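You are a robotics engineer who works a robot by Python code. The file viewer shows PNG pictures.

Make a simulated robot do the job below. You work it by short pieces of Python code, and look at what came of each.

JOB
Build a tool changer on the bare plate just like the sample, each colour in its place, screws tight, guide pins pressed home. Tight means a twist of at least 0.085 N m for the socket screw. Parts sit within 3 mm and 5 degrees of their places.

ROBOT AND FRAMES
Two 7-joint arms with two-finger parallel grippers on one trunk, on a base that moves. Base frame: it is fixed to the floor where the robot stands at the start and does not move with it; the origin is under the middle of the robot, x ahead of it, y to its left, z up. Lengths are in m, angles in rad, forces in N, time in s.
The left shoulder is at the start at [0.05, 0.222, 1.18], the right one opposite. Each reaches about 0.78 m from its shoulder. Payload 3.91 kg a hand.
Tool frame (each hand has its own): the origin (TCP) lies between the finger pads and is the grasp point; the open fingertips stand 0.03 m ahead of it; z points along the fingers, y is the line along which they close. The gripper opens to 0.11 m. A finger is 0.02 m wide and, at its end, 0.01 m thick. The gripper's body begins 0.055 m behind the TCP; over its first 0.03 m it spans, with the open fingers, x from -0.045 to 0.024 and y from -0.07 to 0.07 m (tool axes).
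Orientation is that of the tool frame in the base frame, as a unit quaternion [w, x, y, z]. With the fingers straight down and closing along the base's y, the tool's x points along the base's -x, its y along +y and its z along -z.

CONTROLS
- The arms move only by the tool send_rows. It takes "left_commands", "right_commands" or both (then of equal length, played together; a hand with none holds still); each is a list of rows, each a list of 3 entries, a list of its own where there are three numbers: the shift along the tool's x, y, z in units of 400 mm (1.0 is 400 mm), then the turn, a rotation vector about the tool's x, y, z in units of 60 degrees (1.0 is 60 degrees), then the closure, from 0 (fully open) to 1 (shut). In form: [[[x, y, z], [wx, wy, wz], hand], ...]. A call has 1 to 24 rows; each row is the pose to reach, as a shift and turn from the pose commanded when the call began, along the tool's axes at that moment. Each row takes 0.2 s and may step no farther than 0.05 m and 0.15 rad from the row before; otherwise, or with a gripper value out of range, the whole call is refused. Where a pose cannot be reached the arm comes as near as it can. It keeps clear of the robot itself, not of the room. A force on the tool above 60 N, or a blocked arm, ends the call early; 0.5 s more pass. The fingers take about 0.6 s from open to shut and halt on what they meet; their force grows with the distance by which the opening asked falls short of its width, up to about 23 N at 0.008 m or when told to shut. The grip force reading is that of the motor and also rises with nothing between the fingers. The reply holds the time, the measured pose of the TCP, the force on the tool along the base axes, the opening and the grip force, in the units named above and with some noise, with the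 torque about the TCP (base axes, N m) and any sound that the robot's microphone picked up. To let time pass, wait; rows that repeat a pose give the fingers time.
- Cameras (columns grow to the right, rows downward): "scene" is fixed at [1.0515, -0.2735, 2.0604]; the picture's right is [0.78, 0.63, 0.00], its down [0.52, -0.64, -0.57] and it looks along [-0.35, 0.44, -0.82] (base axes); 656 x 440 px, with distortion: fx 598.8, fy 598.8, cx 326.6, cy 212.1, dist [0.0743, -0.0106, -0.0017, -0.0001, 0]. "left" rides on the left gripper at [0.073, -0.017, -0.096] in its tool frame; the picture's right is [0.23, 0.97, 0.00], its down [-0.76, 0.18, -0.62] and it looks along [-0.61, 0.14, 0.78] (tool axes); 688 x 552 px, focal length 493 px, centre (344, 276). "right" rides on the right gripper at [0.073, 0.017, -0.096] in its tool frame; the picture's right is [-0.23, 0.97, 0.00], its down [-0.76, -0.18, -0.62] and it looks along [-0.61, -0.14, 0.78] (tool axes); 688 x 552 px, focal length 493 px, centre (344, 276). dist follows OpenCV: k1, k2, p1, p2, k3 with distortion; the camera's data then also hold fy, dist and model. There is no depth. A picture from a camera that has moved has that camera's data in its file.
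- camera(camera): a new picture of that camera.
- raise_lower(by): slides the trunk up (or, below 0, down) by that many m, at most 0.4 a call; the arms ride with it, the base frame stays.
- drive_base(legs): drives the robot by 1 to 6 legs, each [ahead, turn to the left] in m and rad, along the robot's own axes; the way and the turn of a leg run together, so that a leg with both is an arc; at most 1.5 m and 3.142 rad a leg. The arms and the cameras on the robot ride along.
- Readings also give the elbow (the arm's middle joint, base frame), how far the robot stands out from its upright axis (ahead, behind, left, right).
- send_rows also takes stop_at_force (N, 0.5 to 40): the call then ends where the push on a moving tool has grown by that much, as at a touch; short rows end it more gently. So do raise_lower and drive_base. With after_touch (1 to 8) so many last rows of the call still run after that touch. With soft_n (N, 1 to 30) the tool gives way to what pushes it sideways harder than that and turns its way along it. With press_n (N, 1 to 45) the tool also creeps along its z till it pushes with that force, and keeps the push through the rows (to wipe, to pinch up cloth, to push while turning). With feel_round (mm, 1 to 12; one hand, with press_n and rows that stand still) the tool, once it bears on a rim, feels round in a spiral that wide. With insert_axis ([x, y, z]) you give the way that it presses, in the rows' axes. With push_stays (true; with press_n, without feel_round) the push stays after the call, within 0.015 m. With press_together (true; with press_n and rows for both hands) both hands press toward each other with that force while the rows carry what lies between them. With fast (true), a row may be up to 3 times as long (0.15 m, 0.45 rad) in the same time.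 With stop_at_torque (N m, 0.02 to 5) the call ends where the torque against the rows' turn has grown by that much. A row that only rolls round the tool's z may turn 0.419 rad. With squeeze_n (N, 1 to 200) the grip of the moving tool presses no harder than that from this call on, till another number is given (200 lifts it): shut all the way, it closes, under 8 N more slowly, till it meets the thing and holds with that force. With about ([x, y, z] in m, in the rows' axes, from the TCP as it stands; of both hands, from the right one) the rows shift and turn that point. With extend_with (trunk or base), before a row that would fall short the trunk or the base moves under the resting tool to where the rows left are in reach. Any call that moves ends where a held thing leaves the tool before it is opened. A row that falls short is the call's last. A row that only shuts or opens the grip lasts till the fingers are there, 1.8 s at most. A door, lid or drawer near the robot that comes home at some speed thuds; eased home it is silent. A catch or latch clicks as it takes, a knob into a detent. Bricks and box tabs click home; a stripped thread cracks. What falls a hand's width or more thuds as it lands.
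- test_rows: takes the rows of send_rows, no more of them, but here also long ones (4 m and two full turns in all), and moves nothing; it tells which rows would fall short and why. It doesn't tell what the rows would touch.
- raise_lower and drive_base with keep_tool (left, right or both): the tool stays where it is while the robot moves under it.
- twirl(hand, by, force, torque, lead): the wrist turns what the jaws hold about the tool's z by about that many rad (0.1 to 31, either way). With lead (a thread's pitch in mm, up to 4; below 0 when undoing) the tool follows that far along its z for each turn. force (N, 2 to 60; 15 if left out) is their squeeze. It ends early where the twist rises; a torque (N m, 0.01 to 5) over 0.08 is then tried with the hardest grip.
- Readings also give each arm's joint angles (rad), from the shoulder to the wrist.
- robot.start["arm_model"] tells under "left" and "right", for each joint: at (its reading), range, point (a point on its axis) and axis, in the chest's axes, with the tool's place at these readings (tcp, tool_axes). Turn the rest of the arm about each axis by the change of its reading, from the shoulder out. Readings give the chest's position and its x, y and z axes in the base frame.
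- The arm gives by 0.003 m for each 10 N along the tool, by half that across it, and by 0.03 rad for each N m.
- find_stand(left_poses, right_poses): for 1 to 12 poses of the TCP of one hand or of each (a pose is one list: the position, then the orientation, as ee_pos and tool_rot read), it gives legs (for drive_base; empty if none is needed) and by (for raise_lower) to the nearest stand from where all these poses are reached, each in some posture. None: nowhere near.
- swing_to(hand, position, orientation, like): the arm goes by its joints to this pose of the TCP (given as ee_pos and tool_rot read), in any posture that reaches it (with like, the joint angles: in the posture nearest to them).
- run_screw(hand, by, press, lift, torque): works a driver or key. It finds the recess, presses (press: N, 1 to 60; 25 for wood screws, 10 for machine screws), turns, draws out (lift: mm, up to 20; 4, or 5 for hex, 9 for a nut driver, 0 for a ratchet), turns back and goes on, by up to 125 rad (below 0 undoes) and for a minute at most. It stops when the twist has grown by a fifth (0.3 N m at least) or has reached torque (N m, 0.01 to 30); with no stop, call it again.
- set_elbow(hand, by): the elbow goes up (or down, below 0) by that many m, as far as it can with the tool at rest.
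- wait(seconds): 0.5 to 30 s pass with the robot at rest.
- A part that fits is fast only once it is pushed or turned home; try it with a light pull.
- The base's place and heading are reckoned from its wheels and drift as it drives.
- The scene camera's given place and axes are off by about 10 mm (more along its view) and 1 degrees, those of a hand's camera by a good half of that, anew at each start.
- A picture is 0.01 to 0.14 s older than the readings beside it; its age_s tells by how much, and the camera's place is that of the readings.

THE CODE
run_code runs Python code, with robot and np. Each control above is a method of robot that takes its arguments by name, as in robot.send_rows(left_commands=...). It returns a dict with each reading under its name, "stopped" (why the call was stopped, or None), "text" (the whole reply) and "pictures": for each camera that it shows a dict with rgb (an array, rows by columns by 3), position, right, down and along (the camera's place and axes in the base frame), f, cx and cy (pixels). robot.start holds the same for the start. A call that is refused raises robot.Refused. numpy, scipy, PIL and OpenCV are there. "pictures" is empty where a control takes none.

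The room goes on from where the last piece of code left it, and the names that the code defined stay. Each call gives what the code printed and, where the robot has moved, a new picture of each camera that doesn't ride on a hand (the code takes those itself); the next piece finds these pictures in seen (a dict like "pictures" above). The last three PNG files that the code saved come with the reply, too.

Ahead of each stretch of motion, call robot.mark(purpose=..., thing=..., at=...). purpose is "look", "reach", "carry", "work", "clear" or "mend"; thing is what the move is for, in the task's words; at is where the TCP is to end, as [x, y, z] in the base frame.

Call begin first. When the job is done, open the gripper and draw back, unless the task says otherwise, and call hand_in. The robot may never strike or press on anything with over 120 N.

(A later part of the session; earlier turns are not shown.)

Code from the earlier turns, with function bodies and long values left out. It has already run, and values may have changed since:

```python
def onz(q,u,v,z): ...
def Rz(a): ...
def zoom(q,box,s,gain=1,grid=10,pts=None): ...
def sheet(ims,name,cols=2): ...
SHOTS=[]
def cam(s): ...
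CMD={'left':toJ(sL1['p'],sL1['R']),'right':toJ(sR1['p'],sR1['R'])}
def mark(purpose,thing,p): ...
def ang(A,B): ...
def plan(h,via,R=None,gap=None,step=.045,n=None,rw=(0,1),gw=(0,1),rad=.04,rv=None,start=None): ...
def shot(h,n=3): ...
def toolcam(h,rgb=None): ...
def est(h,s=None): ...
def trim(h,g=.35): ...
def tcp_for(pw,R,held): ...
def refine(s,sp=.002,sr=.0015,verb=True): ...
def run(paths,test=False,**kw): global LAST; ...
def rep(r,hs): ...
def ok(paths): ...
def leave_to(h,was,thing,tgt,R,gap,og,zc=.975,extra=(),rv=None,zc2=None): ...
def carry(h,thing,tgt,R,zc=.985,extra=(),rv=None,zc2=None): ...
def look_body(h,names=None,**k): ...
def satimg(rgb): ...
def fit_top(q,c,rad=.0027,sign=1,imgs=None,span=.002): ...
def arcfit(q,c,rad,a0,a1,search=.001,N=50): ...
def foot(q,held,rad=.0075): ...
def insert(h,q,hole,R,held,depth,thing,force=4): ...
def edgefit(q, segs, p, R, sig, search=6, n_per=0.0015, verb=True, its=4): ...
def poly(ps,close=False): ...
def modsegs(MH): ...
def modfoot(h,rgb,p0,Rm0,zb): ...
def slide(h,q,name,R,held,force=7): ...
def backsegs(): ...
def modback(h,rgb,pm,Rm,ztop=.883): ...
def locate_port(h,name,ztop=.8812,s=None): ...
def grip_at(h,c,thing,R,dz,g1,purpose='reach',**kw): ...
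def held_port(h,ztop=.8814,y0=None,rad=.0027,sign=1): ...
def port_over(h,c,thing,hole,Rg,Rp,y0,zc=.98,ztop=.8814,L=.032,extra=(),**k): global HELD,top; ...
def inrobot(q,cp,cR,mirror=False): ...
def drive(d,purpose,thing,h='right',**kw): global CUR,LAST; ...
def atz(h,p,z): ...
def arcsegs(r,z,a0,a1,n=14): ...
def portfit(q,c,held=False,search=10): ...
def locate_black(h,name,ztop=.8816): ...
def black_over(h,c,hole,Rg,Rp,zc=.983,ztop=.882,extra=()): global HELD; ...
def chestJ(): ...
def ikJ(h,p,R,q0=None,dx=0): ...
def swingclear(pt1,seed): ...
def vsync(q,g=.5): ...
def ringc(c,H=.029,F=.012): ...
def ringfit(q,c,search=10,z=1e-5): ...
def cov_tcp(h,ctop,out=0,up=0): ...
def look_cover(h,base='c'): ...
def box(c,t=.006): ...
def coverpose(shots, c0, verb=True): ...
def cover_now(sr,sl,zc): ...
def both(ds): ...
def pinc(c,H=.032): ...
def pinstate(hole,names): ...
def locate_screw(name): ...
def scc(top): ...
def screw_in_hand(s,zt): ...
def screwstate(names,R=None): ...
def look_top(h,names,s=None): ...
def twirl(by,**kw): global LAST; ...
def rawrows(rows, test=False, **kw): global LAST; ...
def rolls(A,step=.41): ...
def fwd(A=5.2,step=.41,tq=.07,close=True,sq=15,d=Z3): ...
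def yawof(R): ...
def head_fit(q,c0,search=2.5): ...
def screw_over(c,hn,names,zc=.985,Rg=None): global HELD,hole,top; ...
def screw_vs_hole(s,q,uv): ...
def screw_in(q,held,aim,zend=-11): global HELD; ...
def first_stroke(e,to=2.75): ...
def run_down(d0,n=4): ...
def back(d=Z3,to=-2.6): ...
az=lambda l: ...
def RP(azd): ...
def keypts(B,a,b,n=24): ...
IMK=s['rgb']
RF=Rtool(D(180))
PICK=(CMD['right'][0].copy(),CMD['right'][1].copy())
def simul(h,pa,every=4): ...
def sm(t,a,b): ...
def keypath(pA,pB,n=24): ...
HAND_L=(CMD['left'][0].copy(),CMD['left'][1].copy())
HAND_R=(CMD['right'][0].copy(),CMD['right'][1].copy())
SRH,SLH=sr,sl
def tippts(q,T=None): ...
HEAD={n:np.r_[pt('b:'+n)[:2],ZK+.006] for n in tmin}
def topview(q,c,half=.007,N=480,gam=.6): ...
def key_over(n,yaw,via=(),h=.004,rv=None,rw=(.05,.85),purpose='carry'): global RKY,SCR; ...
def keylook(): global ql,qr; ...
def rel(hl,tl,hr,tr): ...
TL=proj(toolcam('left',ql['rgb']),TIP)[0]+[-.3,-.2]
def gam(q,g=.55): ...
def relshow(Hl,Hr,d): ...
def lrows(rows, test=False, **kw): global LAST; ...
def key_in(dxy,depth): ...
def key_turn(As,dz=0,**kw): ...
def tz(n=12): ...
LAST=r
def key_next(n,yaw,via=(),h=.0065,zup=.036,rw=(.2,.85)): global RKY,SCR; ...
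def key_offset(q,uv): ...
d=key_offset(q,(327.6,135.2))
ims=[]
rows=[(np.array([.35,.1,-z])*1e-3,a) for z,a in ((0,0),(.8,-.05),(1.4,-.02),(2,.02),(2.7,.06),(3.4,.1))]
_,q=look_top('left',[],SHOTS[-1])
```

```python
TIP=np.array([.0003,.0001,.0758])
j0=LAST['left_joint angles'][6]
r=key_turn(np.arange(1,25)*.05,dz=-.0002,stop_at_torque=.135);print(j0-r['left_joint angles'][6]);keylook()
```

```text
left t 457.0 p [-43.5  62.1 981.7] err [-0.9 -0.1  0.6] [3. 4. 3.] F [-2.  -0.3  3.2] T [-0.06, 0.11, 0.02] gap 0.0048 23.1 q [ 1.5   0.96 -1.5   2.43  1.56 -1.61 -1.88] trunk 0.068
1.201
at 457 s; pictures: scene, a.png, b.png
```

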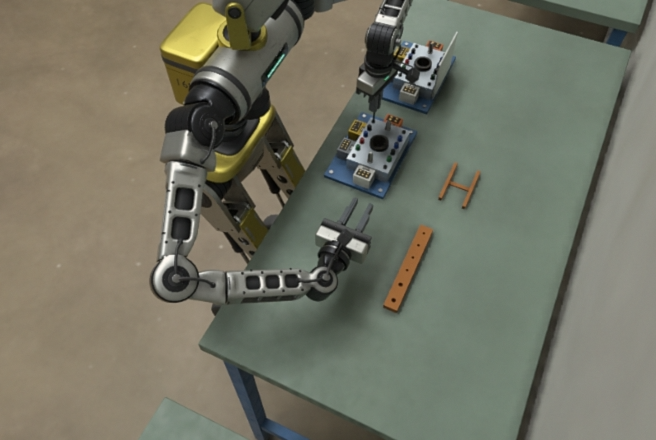

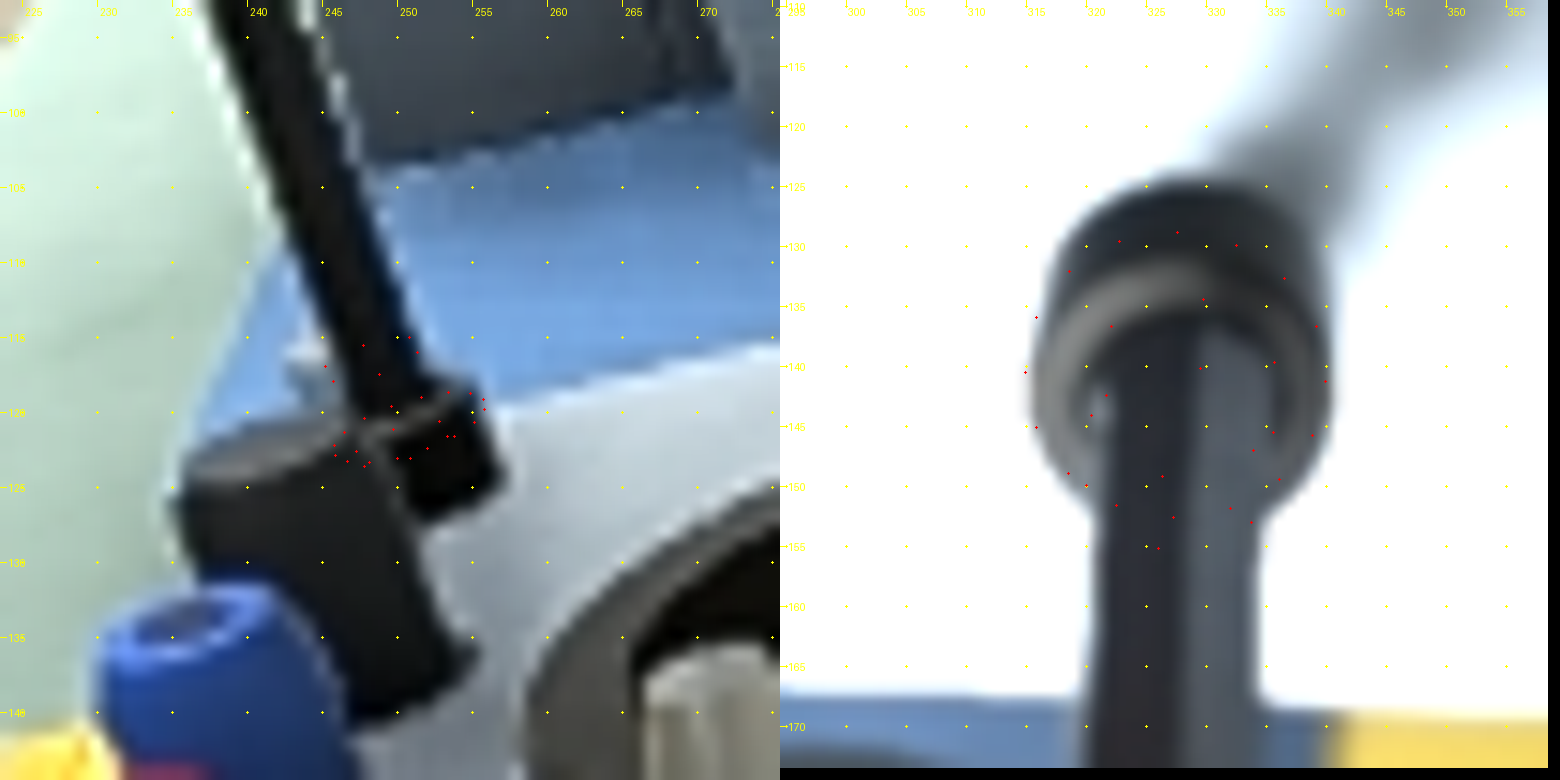

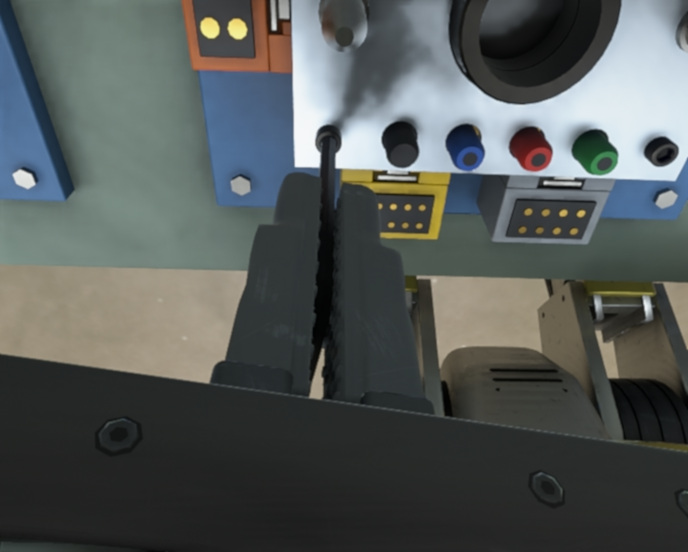

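```python
def key_turn(As,dz=0,dxy=(0,0),**kw):
    R0_=CMD['left'][1];t=TIP*[1,1,0]
    rows=[(R0_@(t-Rz(a)@t)+np.r_[dxy,-dz-a/2/np.pi*.001],a) for a in As];return lrows(rows,**kw)
j0=LAST['left_joint angles'][6];print([l for l in LAST['text'].split('\n') if 'allow' in l],key_turn(np.arange(1,20)*.05,test=True))
r=key_turn(np.arange(1,20)*.05,dz=-.0002,dxy=(-.0006,-.0001),stop_at_torque=.135);print(j0-r['left_joint angles'][6]);keylook()
```

```text
["left joints allow a turn about the tool's z of: [1.047, -4.887]"] every row is in reach
left t 459.3 p [-43.8  62.4 981.6] err [-0.5  0.3  0.3] [  5.  -0. 691.] F [ 0.6 -1.2 -0.3] T [0.01, -0.01, 0.06] gap 0.0048 22.6 q [ 1.5   0.96 -1.5   2.44  1.55 -1.61 -2.14] trunk 0.068
  stopped: stopped in row 6 (left hand): the torque grew by the amount asked; the commanded pose is now the measured one []
0.2570000000000001
at 459 s; pictures: scene, a.png, b.png
```

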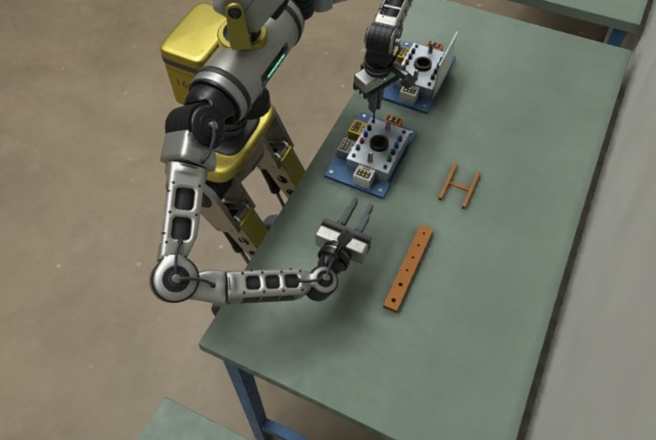

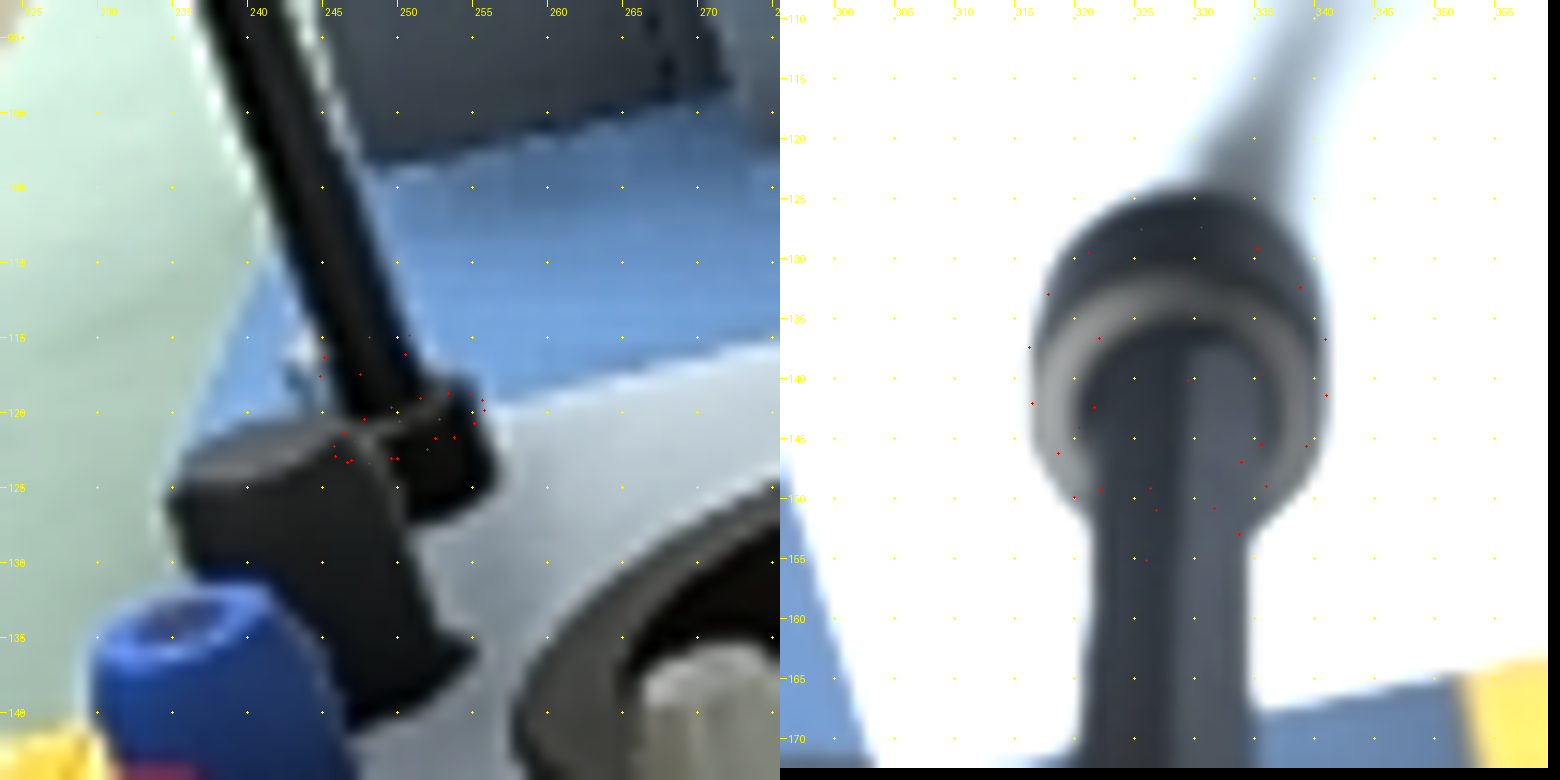

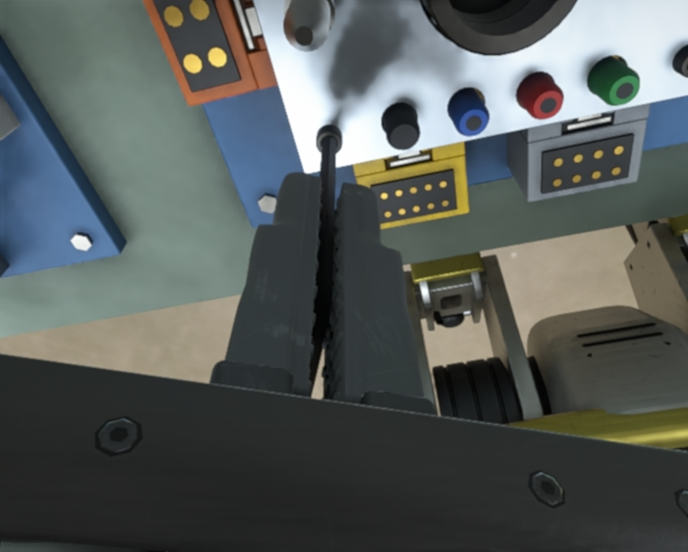

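```python
r=key_next('snr',-115,zup=.036,rw=(.1,.92),h=.0055);keylook();_,q=look_top('left',[],SHOTS[-1]);print((q['R'].T@(HEAD[SCR]-q['p'])*1e3).round(2))
```

```text
every row is in reach
left t 463.3 p [-40.8 -60.8 988.1] err [1.4 1.5 0.6] [1. 3. 1.] F [ 0.5 -0.5  0. ] T [0.04, 0.02, -0.02] gap 0.0048 22.7 q [ 1.59  0.44 -1.57  2.23  1.6  -1.57 -0.23] trunk 0.068
['dotn0', 'dotf0']
fit [ 1.19  0.2  -0.33  0.01 -0.06  0.1 ] 0.25 vs cmd [ 1.45  0.54 -0.24]
[-0.94 -0.8  81.29]
at 463 s; pictures: scene, a.png, b.png
```

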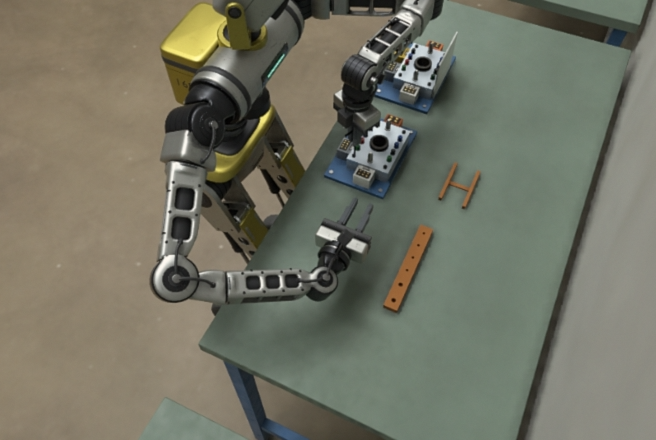

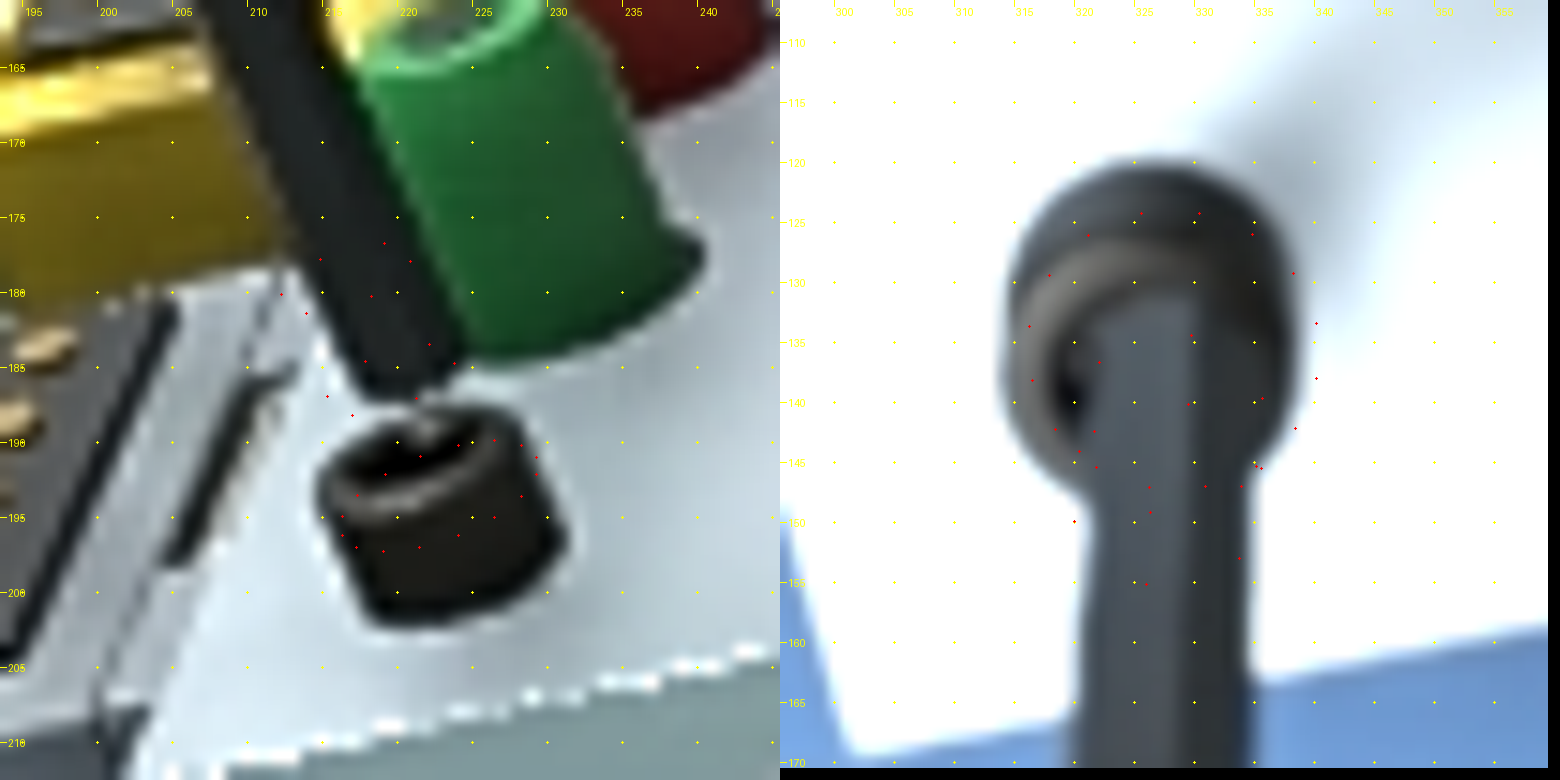

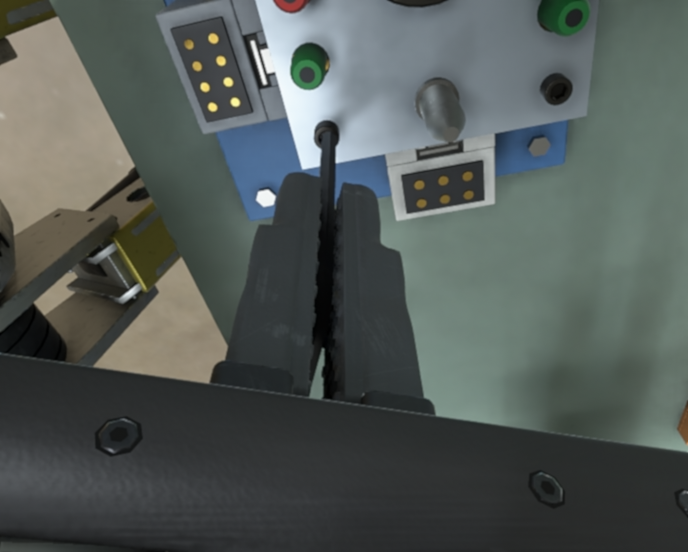

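```python
d1=key_offset(q,(326.1-.3,137.6+.4));print(d1)
d2=rel((326.1,137.6),TL+[.2,-.4],(221.5,191.3),(220.6,185.6))
```

```text
tool [-0.93 -0.79  6.09]
[-1.1252 -0.5035 -6.0902]
tip-head [0.96 0.52 3.88] [-0.2  0.1  0.5 -0.2]
at 463 s; pictures: none, as the robot has not moved
```

```python
r=key_in((-1.05,-.5),8.3);keylook();_,q=look_top('left',[],SHOTS[-1]);print((q['R'].T@(HEAD[SCR]-q['p'])*1e3).round(2))
```

```text
left t 465.3 p [-42.9 -63.  981.9] err [ 0.3 -0.4  2.4] [1. 2. 1.] F [0.2 0.1 0.4] T [0.0, -0.02, -0.01] gap 0.0048 23.3 q [ 1.58  0.44 -1.58  2.24  1.57 -1.56 -0.23] trunk 0.068
  stopped: stopped in row 7 (left hand): the force on the tool changed by as much as was asked; the commanded pose now lies on the row's line, as far along as the tool got []
['dotn0', 'dotf0']
fit [ 0.89  0.88 -1.22  0.04  0.05  0.18] 0.42 vs cmd [ 1.06  0.88 -1.26]
[ 0.32 -0.12 74.85]
at 465 s; pictures: scene, a.png, b.png
```

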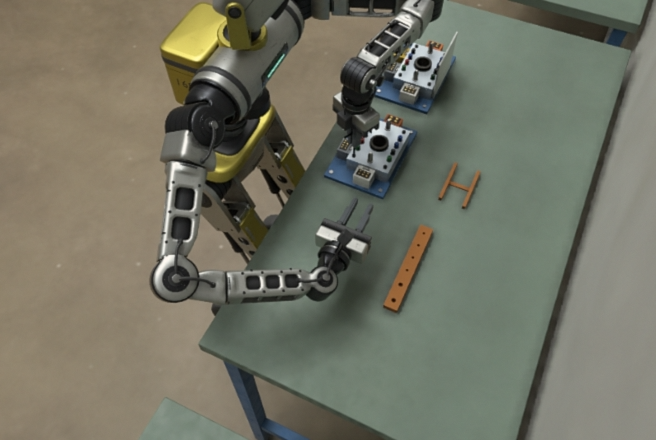

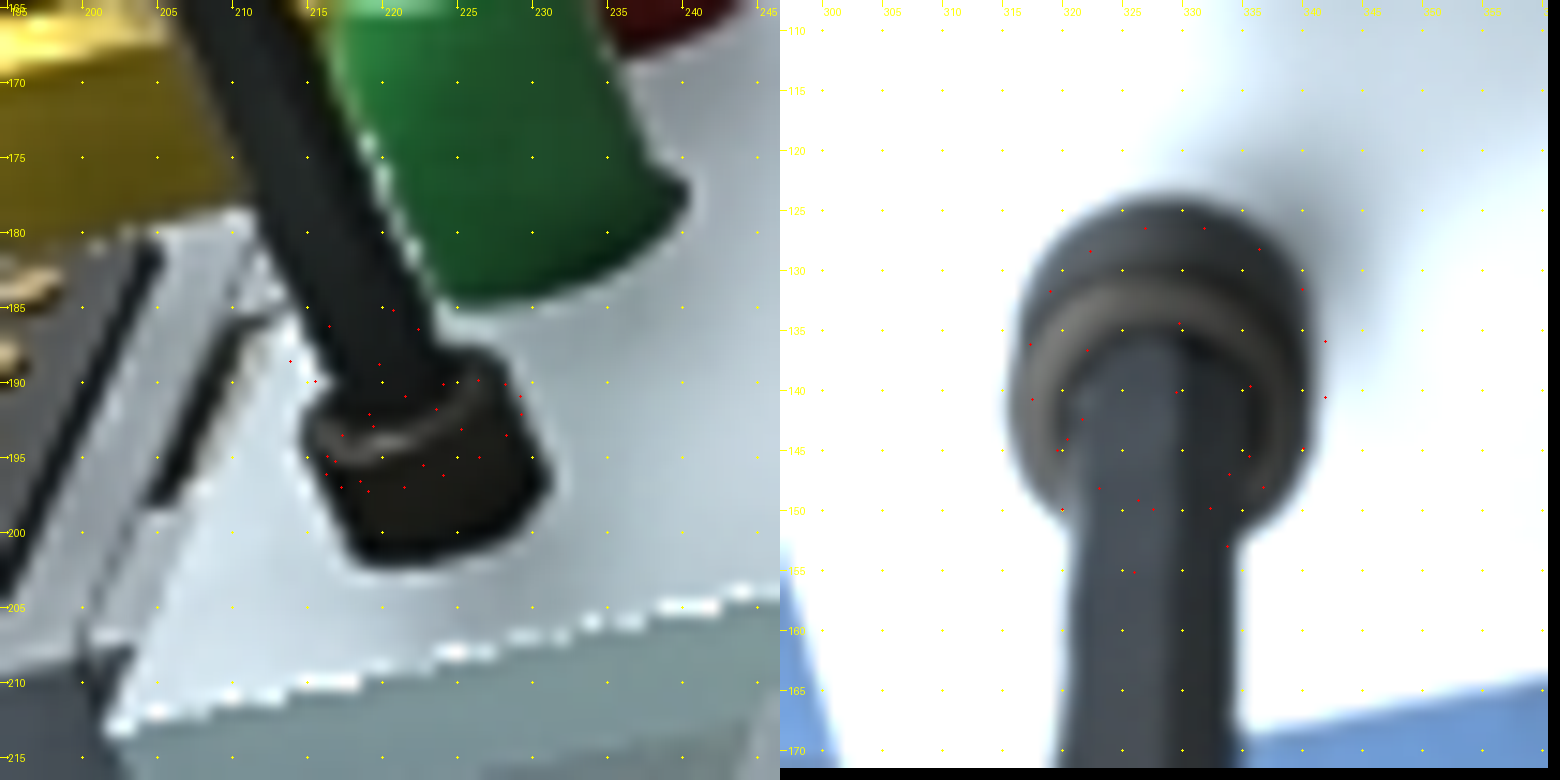

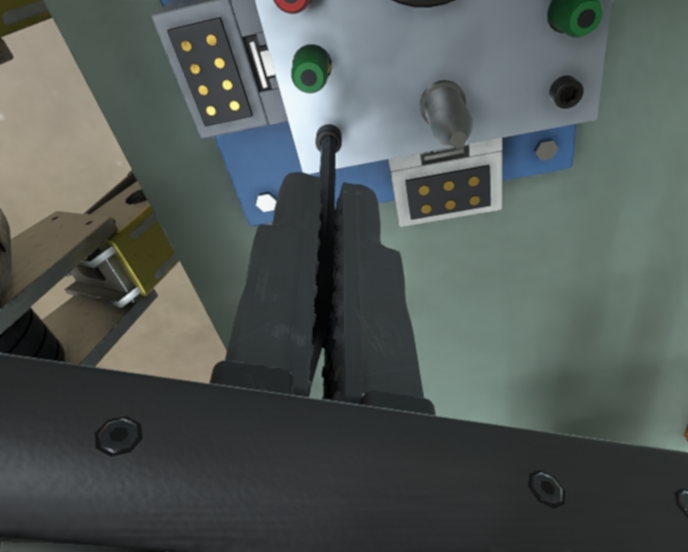

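```python
TIP=np.array([.0005,.0001,.0758]);j0=LAST['left_joint angles'][6]
r=key_turn(np.arange(1,25)*.06,dz=.0003,stop_at_torque=.135);print(j0-r['left_joint angles'][6]);keylook()
```

```text
left t 469.8 p [-43.1 -62.6 981.8] err [-0.   0.1  0.1] [  4.  -1. 428.] F [ 0.   0.6 -0.1] T [0.02, 0.02, 0.03] gap 0.0048 22.8 q [ 1.56  0.44 -1.57  2.23  1.57 -1.58 -1.24] trunk 0.068
  stopped: stopped in row 18 (left hand): the torque grew by the amount asked; the commanded pose is now the measured one []
1.012
at 470 s; pictures: scene, a.png, b.png
```

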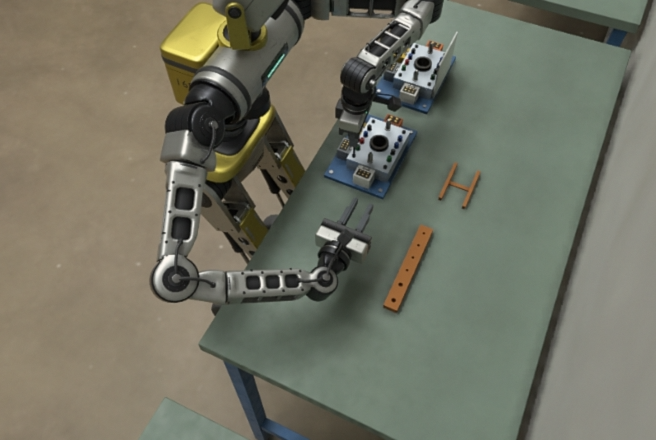

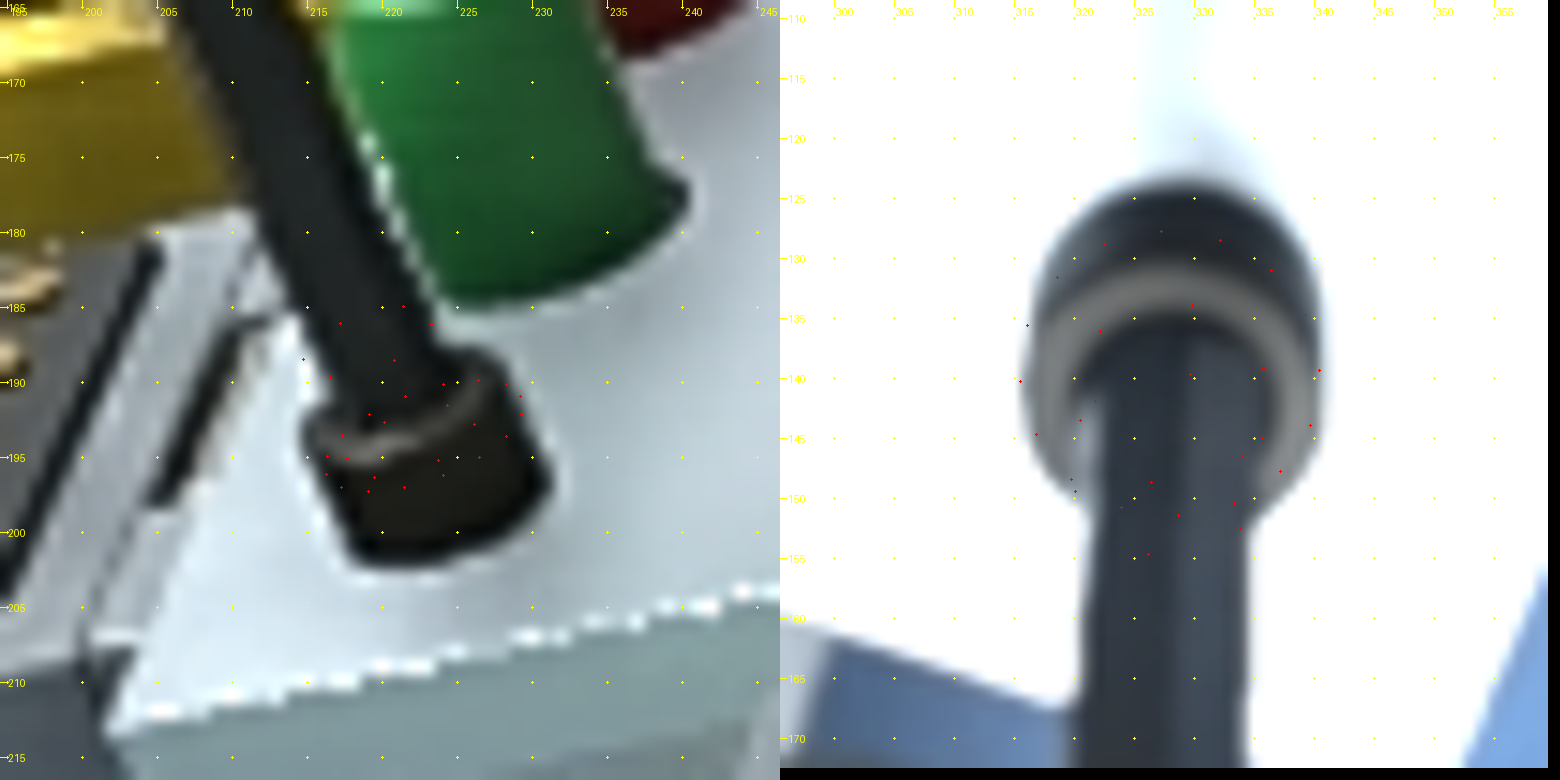

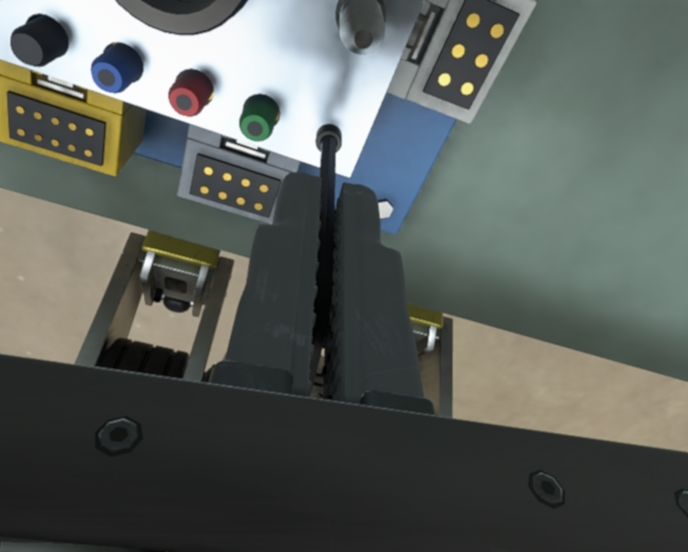

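```python
r=key_turn([.025],stop_at_torque=.2);print(j0-r['left_joint angles'][6])
```

```text
left t 470.2 p [-43.1 -62.5 981.8] err [-0.2  0.1 -0.2] [-1.  3.  3.] F [-0.8  0.2  0.4] T [-0.01, -0.03, 0.15] gap 0.0048 22.6 q [ 1.56  0.44 -1.57  2.23  1.57 -1.58 -1.26] trunk 0.068
1.033
at 470 s; pictures: scene
```

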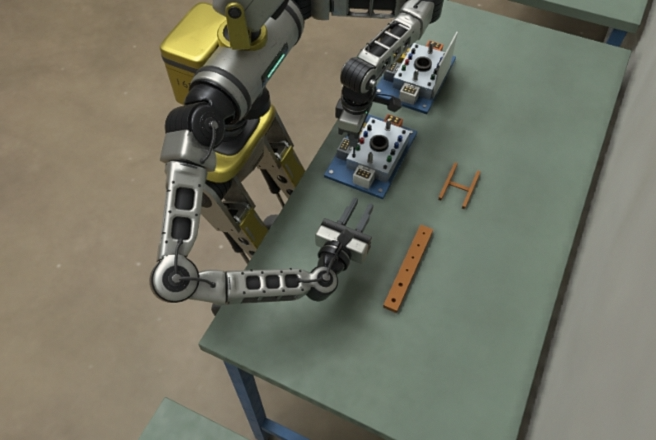

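```python
p0,R0=CMD['left'];R1=R0@Rz(-.02);trim('right',.4);tgt=CMD['right'][0]+HAND_L[0]-HAND_R[0]+[-.0005,-.0005,0];print(tgt)
p1=p0+[0,0,.002];pa=[(p0,R1,0),(p1,R1,0)]+plan('left',[np.r_[p0[:2],tgt[2]],tgt+[0,.04,0],tgt],RF,0,rw=(.2,.7),rad=.028,start=(p1,R1,0),step=.035)
ok({'left':pa});mark('carry','hex key',tgt);r=run({'left':pa})
sr=shot('right');sl=shot('left');trim('left',.4)
z=lambda h,im,b,s:zoom(toolcam(h,im),b,s,1.5,20)
sheet([z('right',SRH['rgb'],(240,100,400,260),4),z('left',SLH['rgb'],(270,100,430,260),4),z('right',sr['rgb'],(240,100,400,260),4),z('left',sl['rgb'],(270,100,430,260),4)],'a.png')
```

```text
[ 0.0506 -0.2268  1.0253]
every row is in reach
left t 472.8 p [  50.4 -225.1 1025.6] err [-0.3  1.7  0.3] [-2. -4. -3.] F [ 0.7 -0.7 -0.2] T [0.02, -0.02, -0.03] gap 0.0048 23.4 q [ 1.65 -0.12 -1.51  1.42  1.64 -1.63 -1.62] trunk 0.068
at 473 s; pictures: scene, a.png
```

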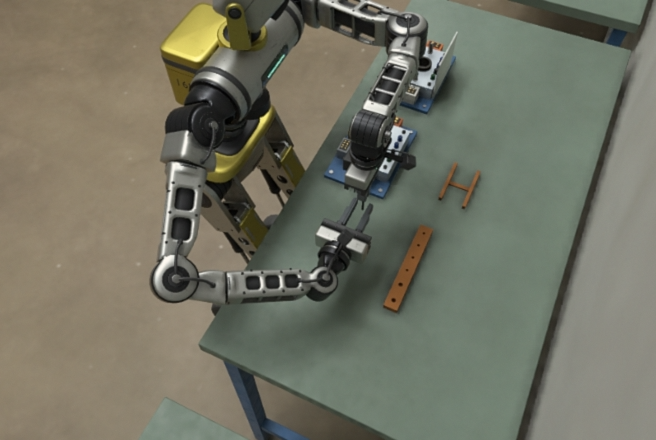

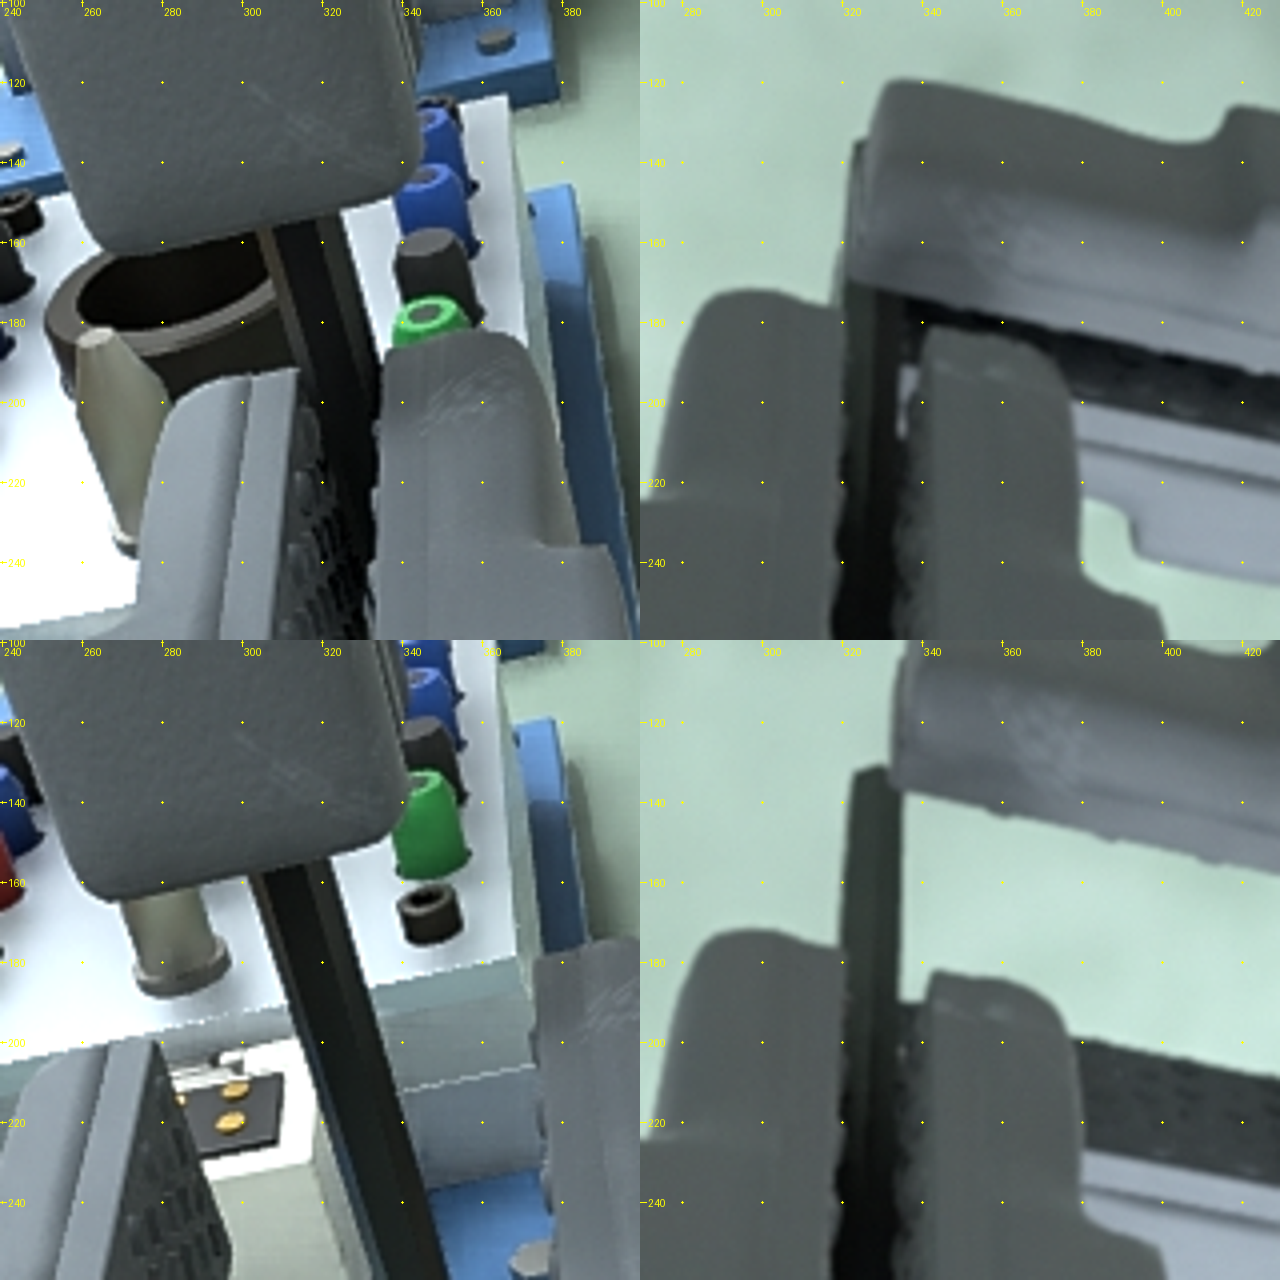

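```python
tl=toolcam('left',sl['rgb']);print(onz(tl,321,169,.0455)*1e3,onz(tl,332,136,.0455)*1e3)
sheet([z('left',SLH['rgb'],(305,140,355,190),14),z('left',sl['rgb'],(310,105,360,155),14)],'a.png')
```

```text
[ 4.3131 -2.4103 45.5   ] [15.4631 -1.4329 45.5   ]
at 473 s; pictures: a.png
```

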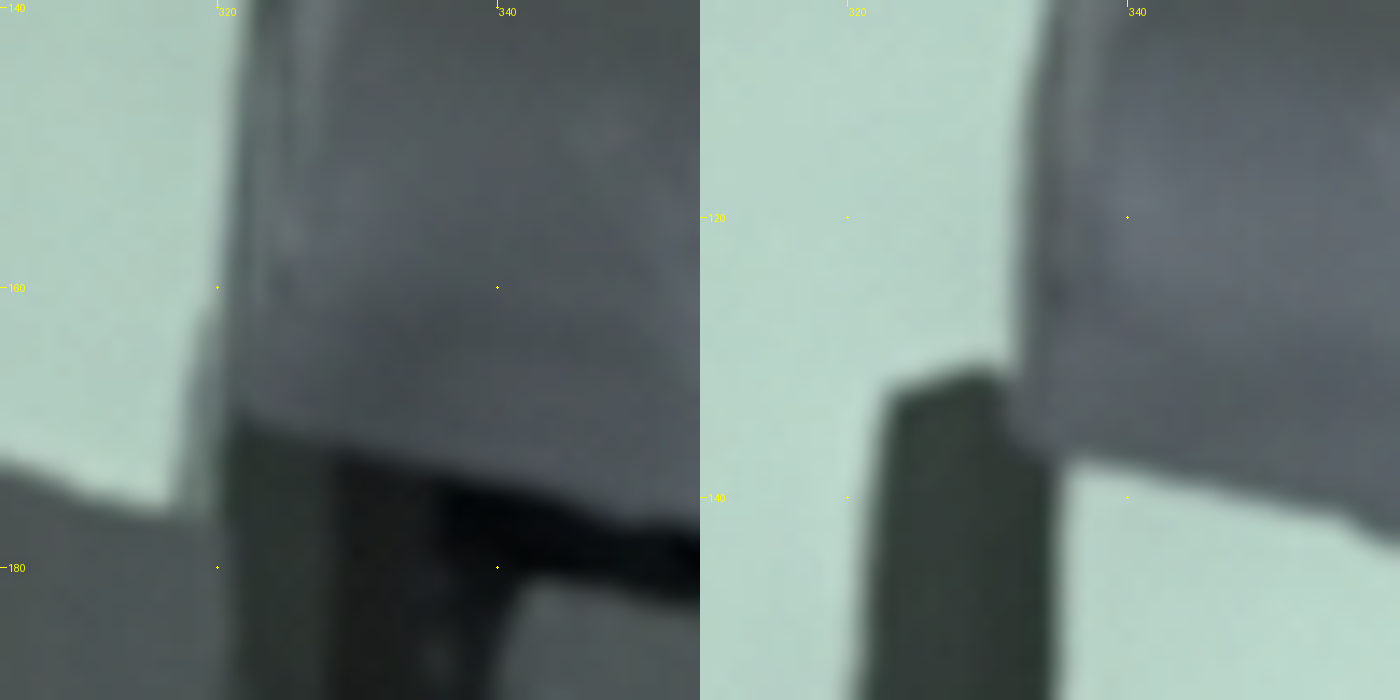

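```python
pl_,Rl=CMD['left'];pr_,Rr=CMD['right'];t2=pl_+[.0002,-.0014,0]
mark('reach','hex key',pr_);r=run({'left':[(t2,Rl,0),(t2,Rl,0)],'right':[(pr_,Rr,.014),(pr_,Rr,0)]},squeeze_n=200)
sr=shot('right');sl=shot('left')
sheet([z('right',SRH['rgb'],(240,100,400,260),4),z('left',SLH['rgb'],(270,100,430,260),4),z('right',sr['rgb'],(240,100,400,260),4),z('left',sl['rgb'],(270,100,430,260),4)],'a.png')
```

```text
left t 473.4 p [  49.8 -226.5 1025.1] err [-0.7  1.3 -0.2] [ 0. -1.  0.] F [ 1.5  1.3 -0.1] T [0.03, 0.02, -0.02] gap 0.0048 23.5 q [ 1.65 -0.12 -1.51  1.41  1.64 -1.63 -1.62] trunk 0.068
right t 473.4 p [  50.9 -254.   969.7] err [0.1 0.1 0.1] [-0. -3.  1.] F [-1.2 -1.3  0.6] T [0.05, -0.11, 0.05] gap 0.0048 23.2 q [ 0.58  1.12 -1.02  1.79 -0.27  0.96 -1.91] trunk 0.068
at 473 s; pictures: scene, a.png
```

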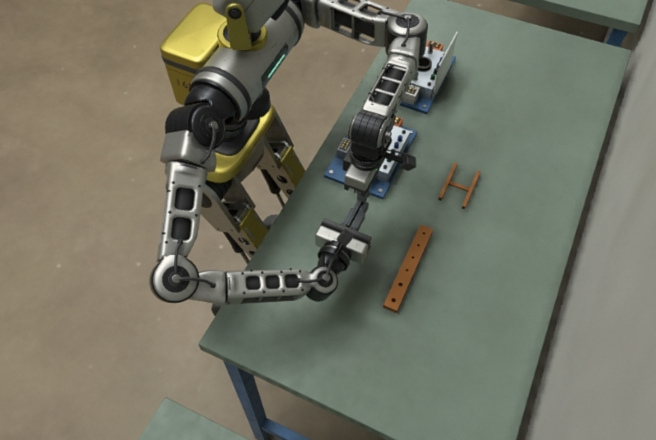

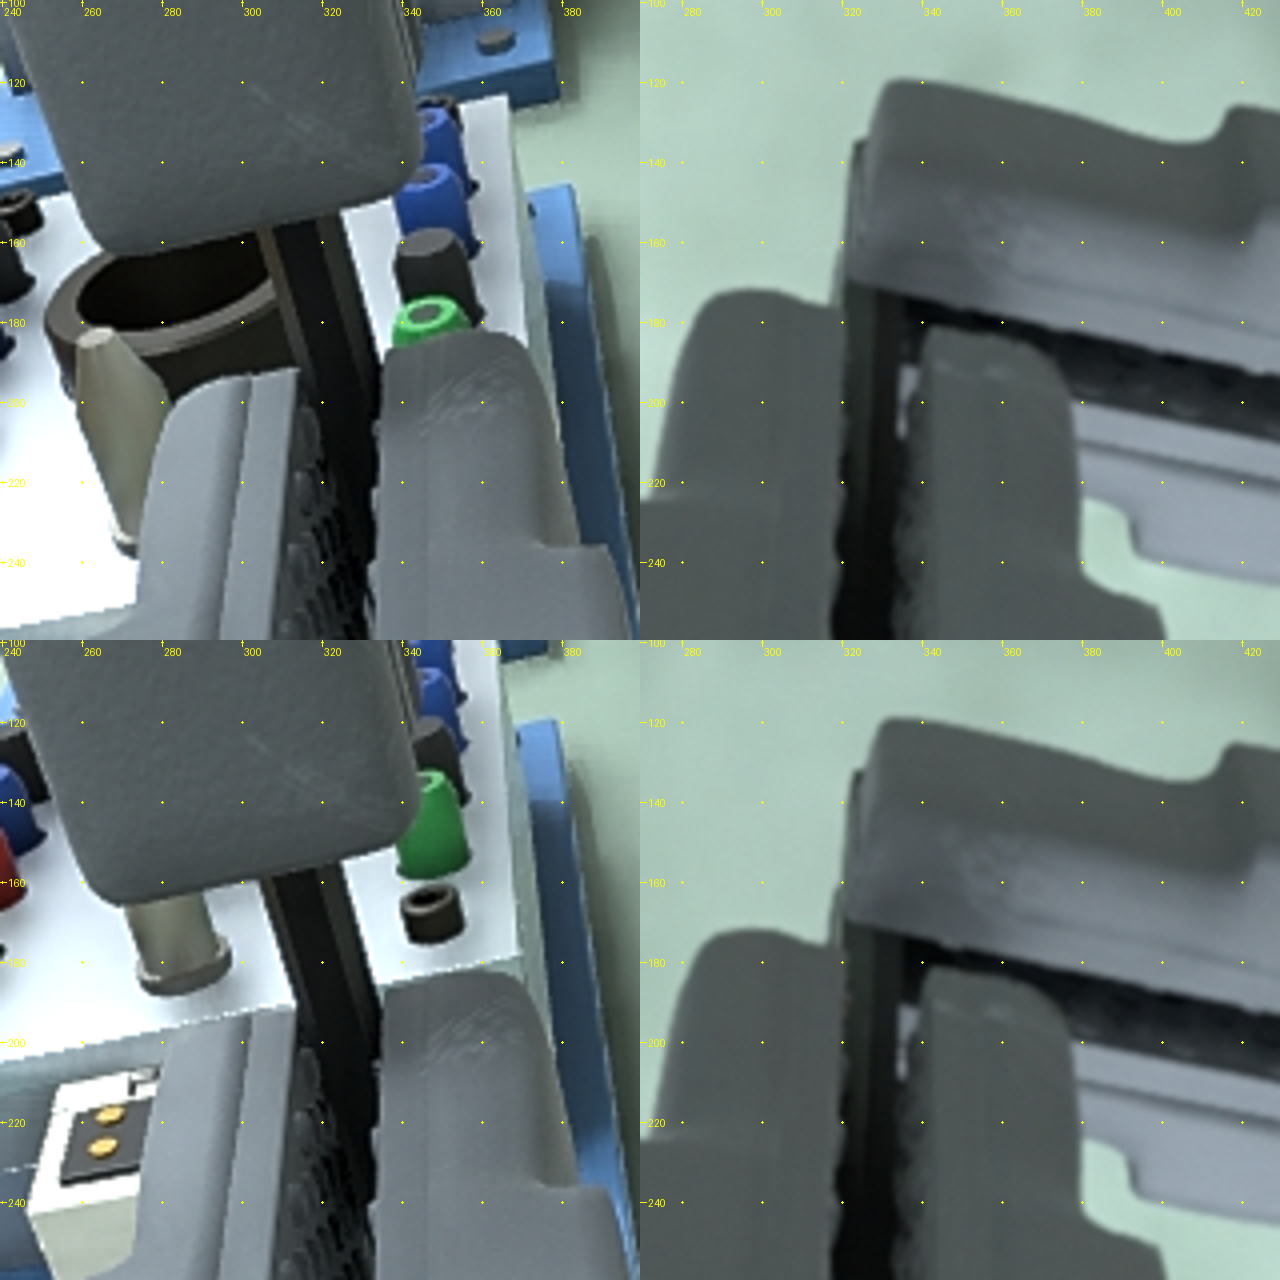

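```python
p0,R0=CMD['left'];LEND=np.array([.15,.13,1.07])
pa=[(p0,R0,.016)]+plan('left',[p0+[.065,0,.003],LEND],R0,.09,start=(p0,R0,.016),rad=.035,gw=(.2,1));ok({'left':pa})
mark('clear','hex key',LEND);r=run({'left':pa});assert abs(LAST['right_finger_gap']-.0047)<.0006
PDN=np.r_[PICK[0][:2],.8835]
pr=keypath(PDN,CMD['right'][0])[::-1][1:];ok({'right':pr});print(max(ang(a[1],b[1]) for a,b in zip(pr[:-1],pr[1:])),[round(p[0][2],3) for p in pr[-6:]])
sr=shot('right');sheet([z('right',IMK,(230,0,400,260),4),z('right',sr['rgb'],(230,0,400,260),4)],'a.png')
```

```text
every row is in reach
left t 476.8 p [ 150.4  130.8 1071. ] err [0.4 0.8 1. ] [-2. -2. -4.] F [-0.1  0.3  0.3] T [0.0, 0.01, -0.02] gap 0.0887 0.0 q [ 1.68  0.81 -1.44  1.6   1.66 -1.78 -2.36] trunk 0.068
every row is in reach
0.1389473882165601 [np.float64(0.923), np.float64(0.917), np.float64(0.91), np.float64(0.901), np.float64(0.891), np.float64(0.884)]
at 477 s; pictures: scene, a.png
```

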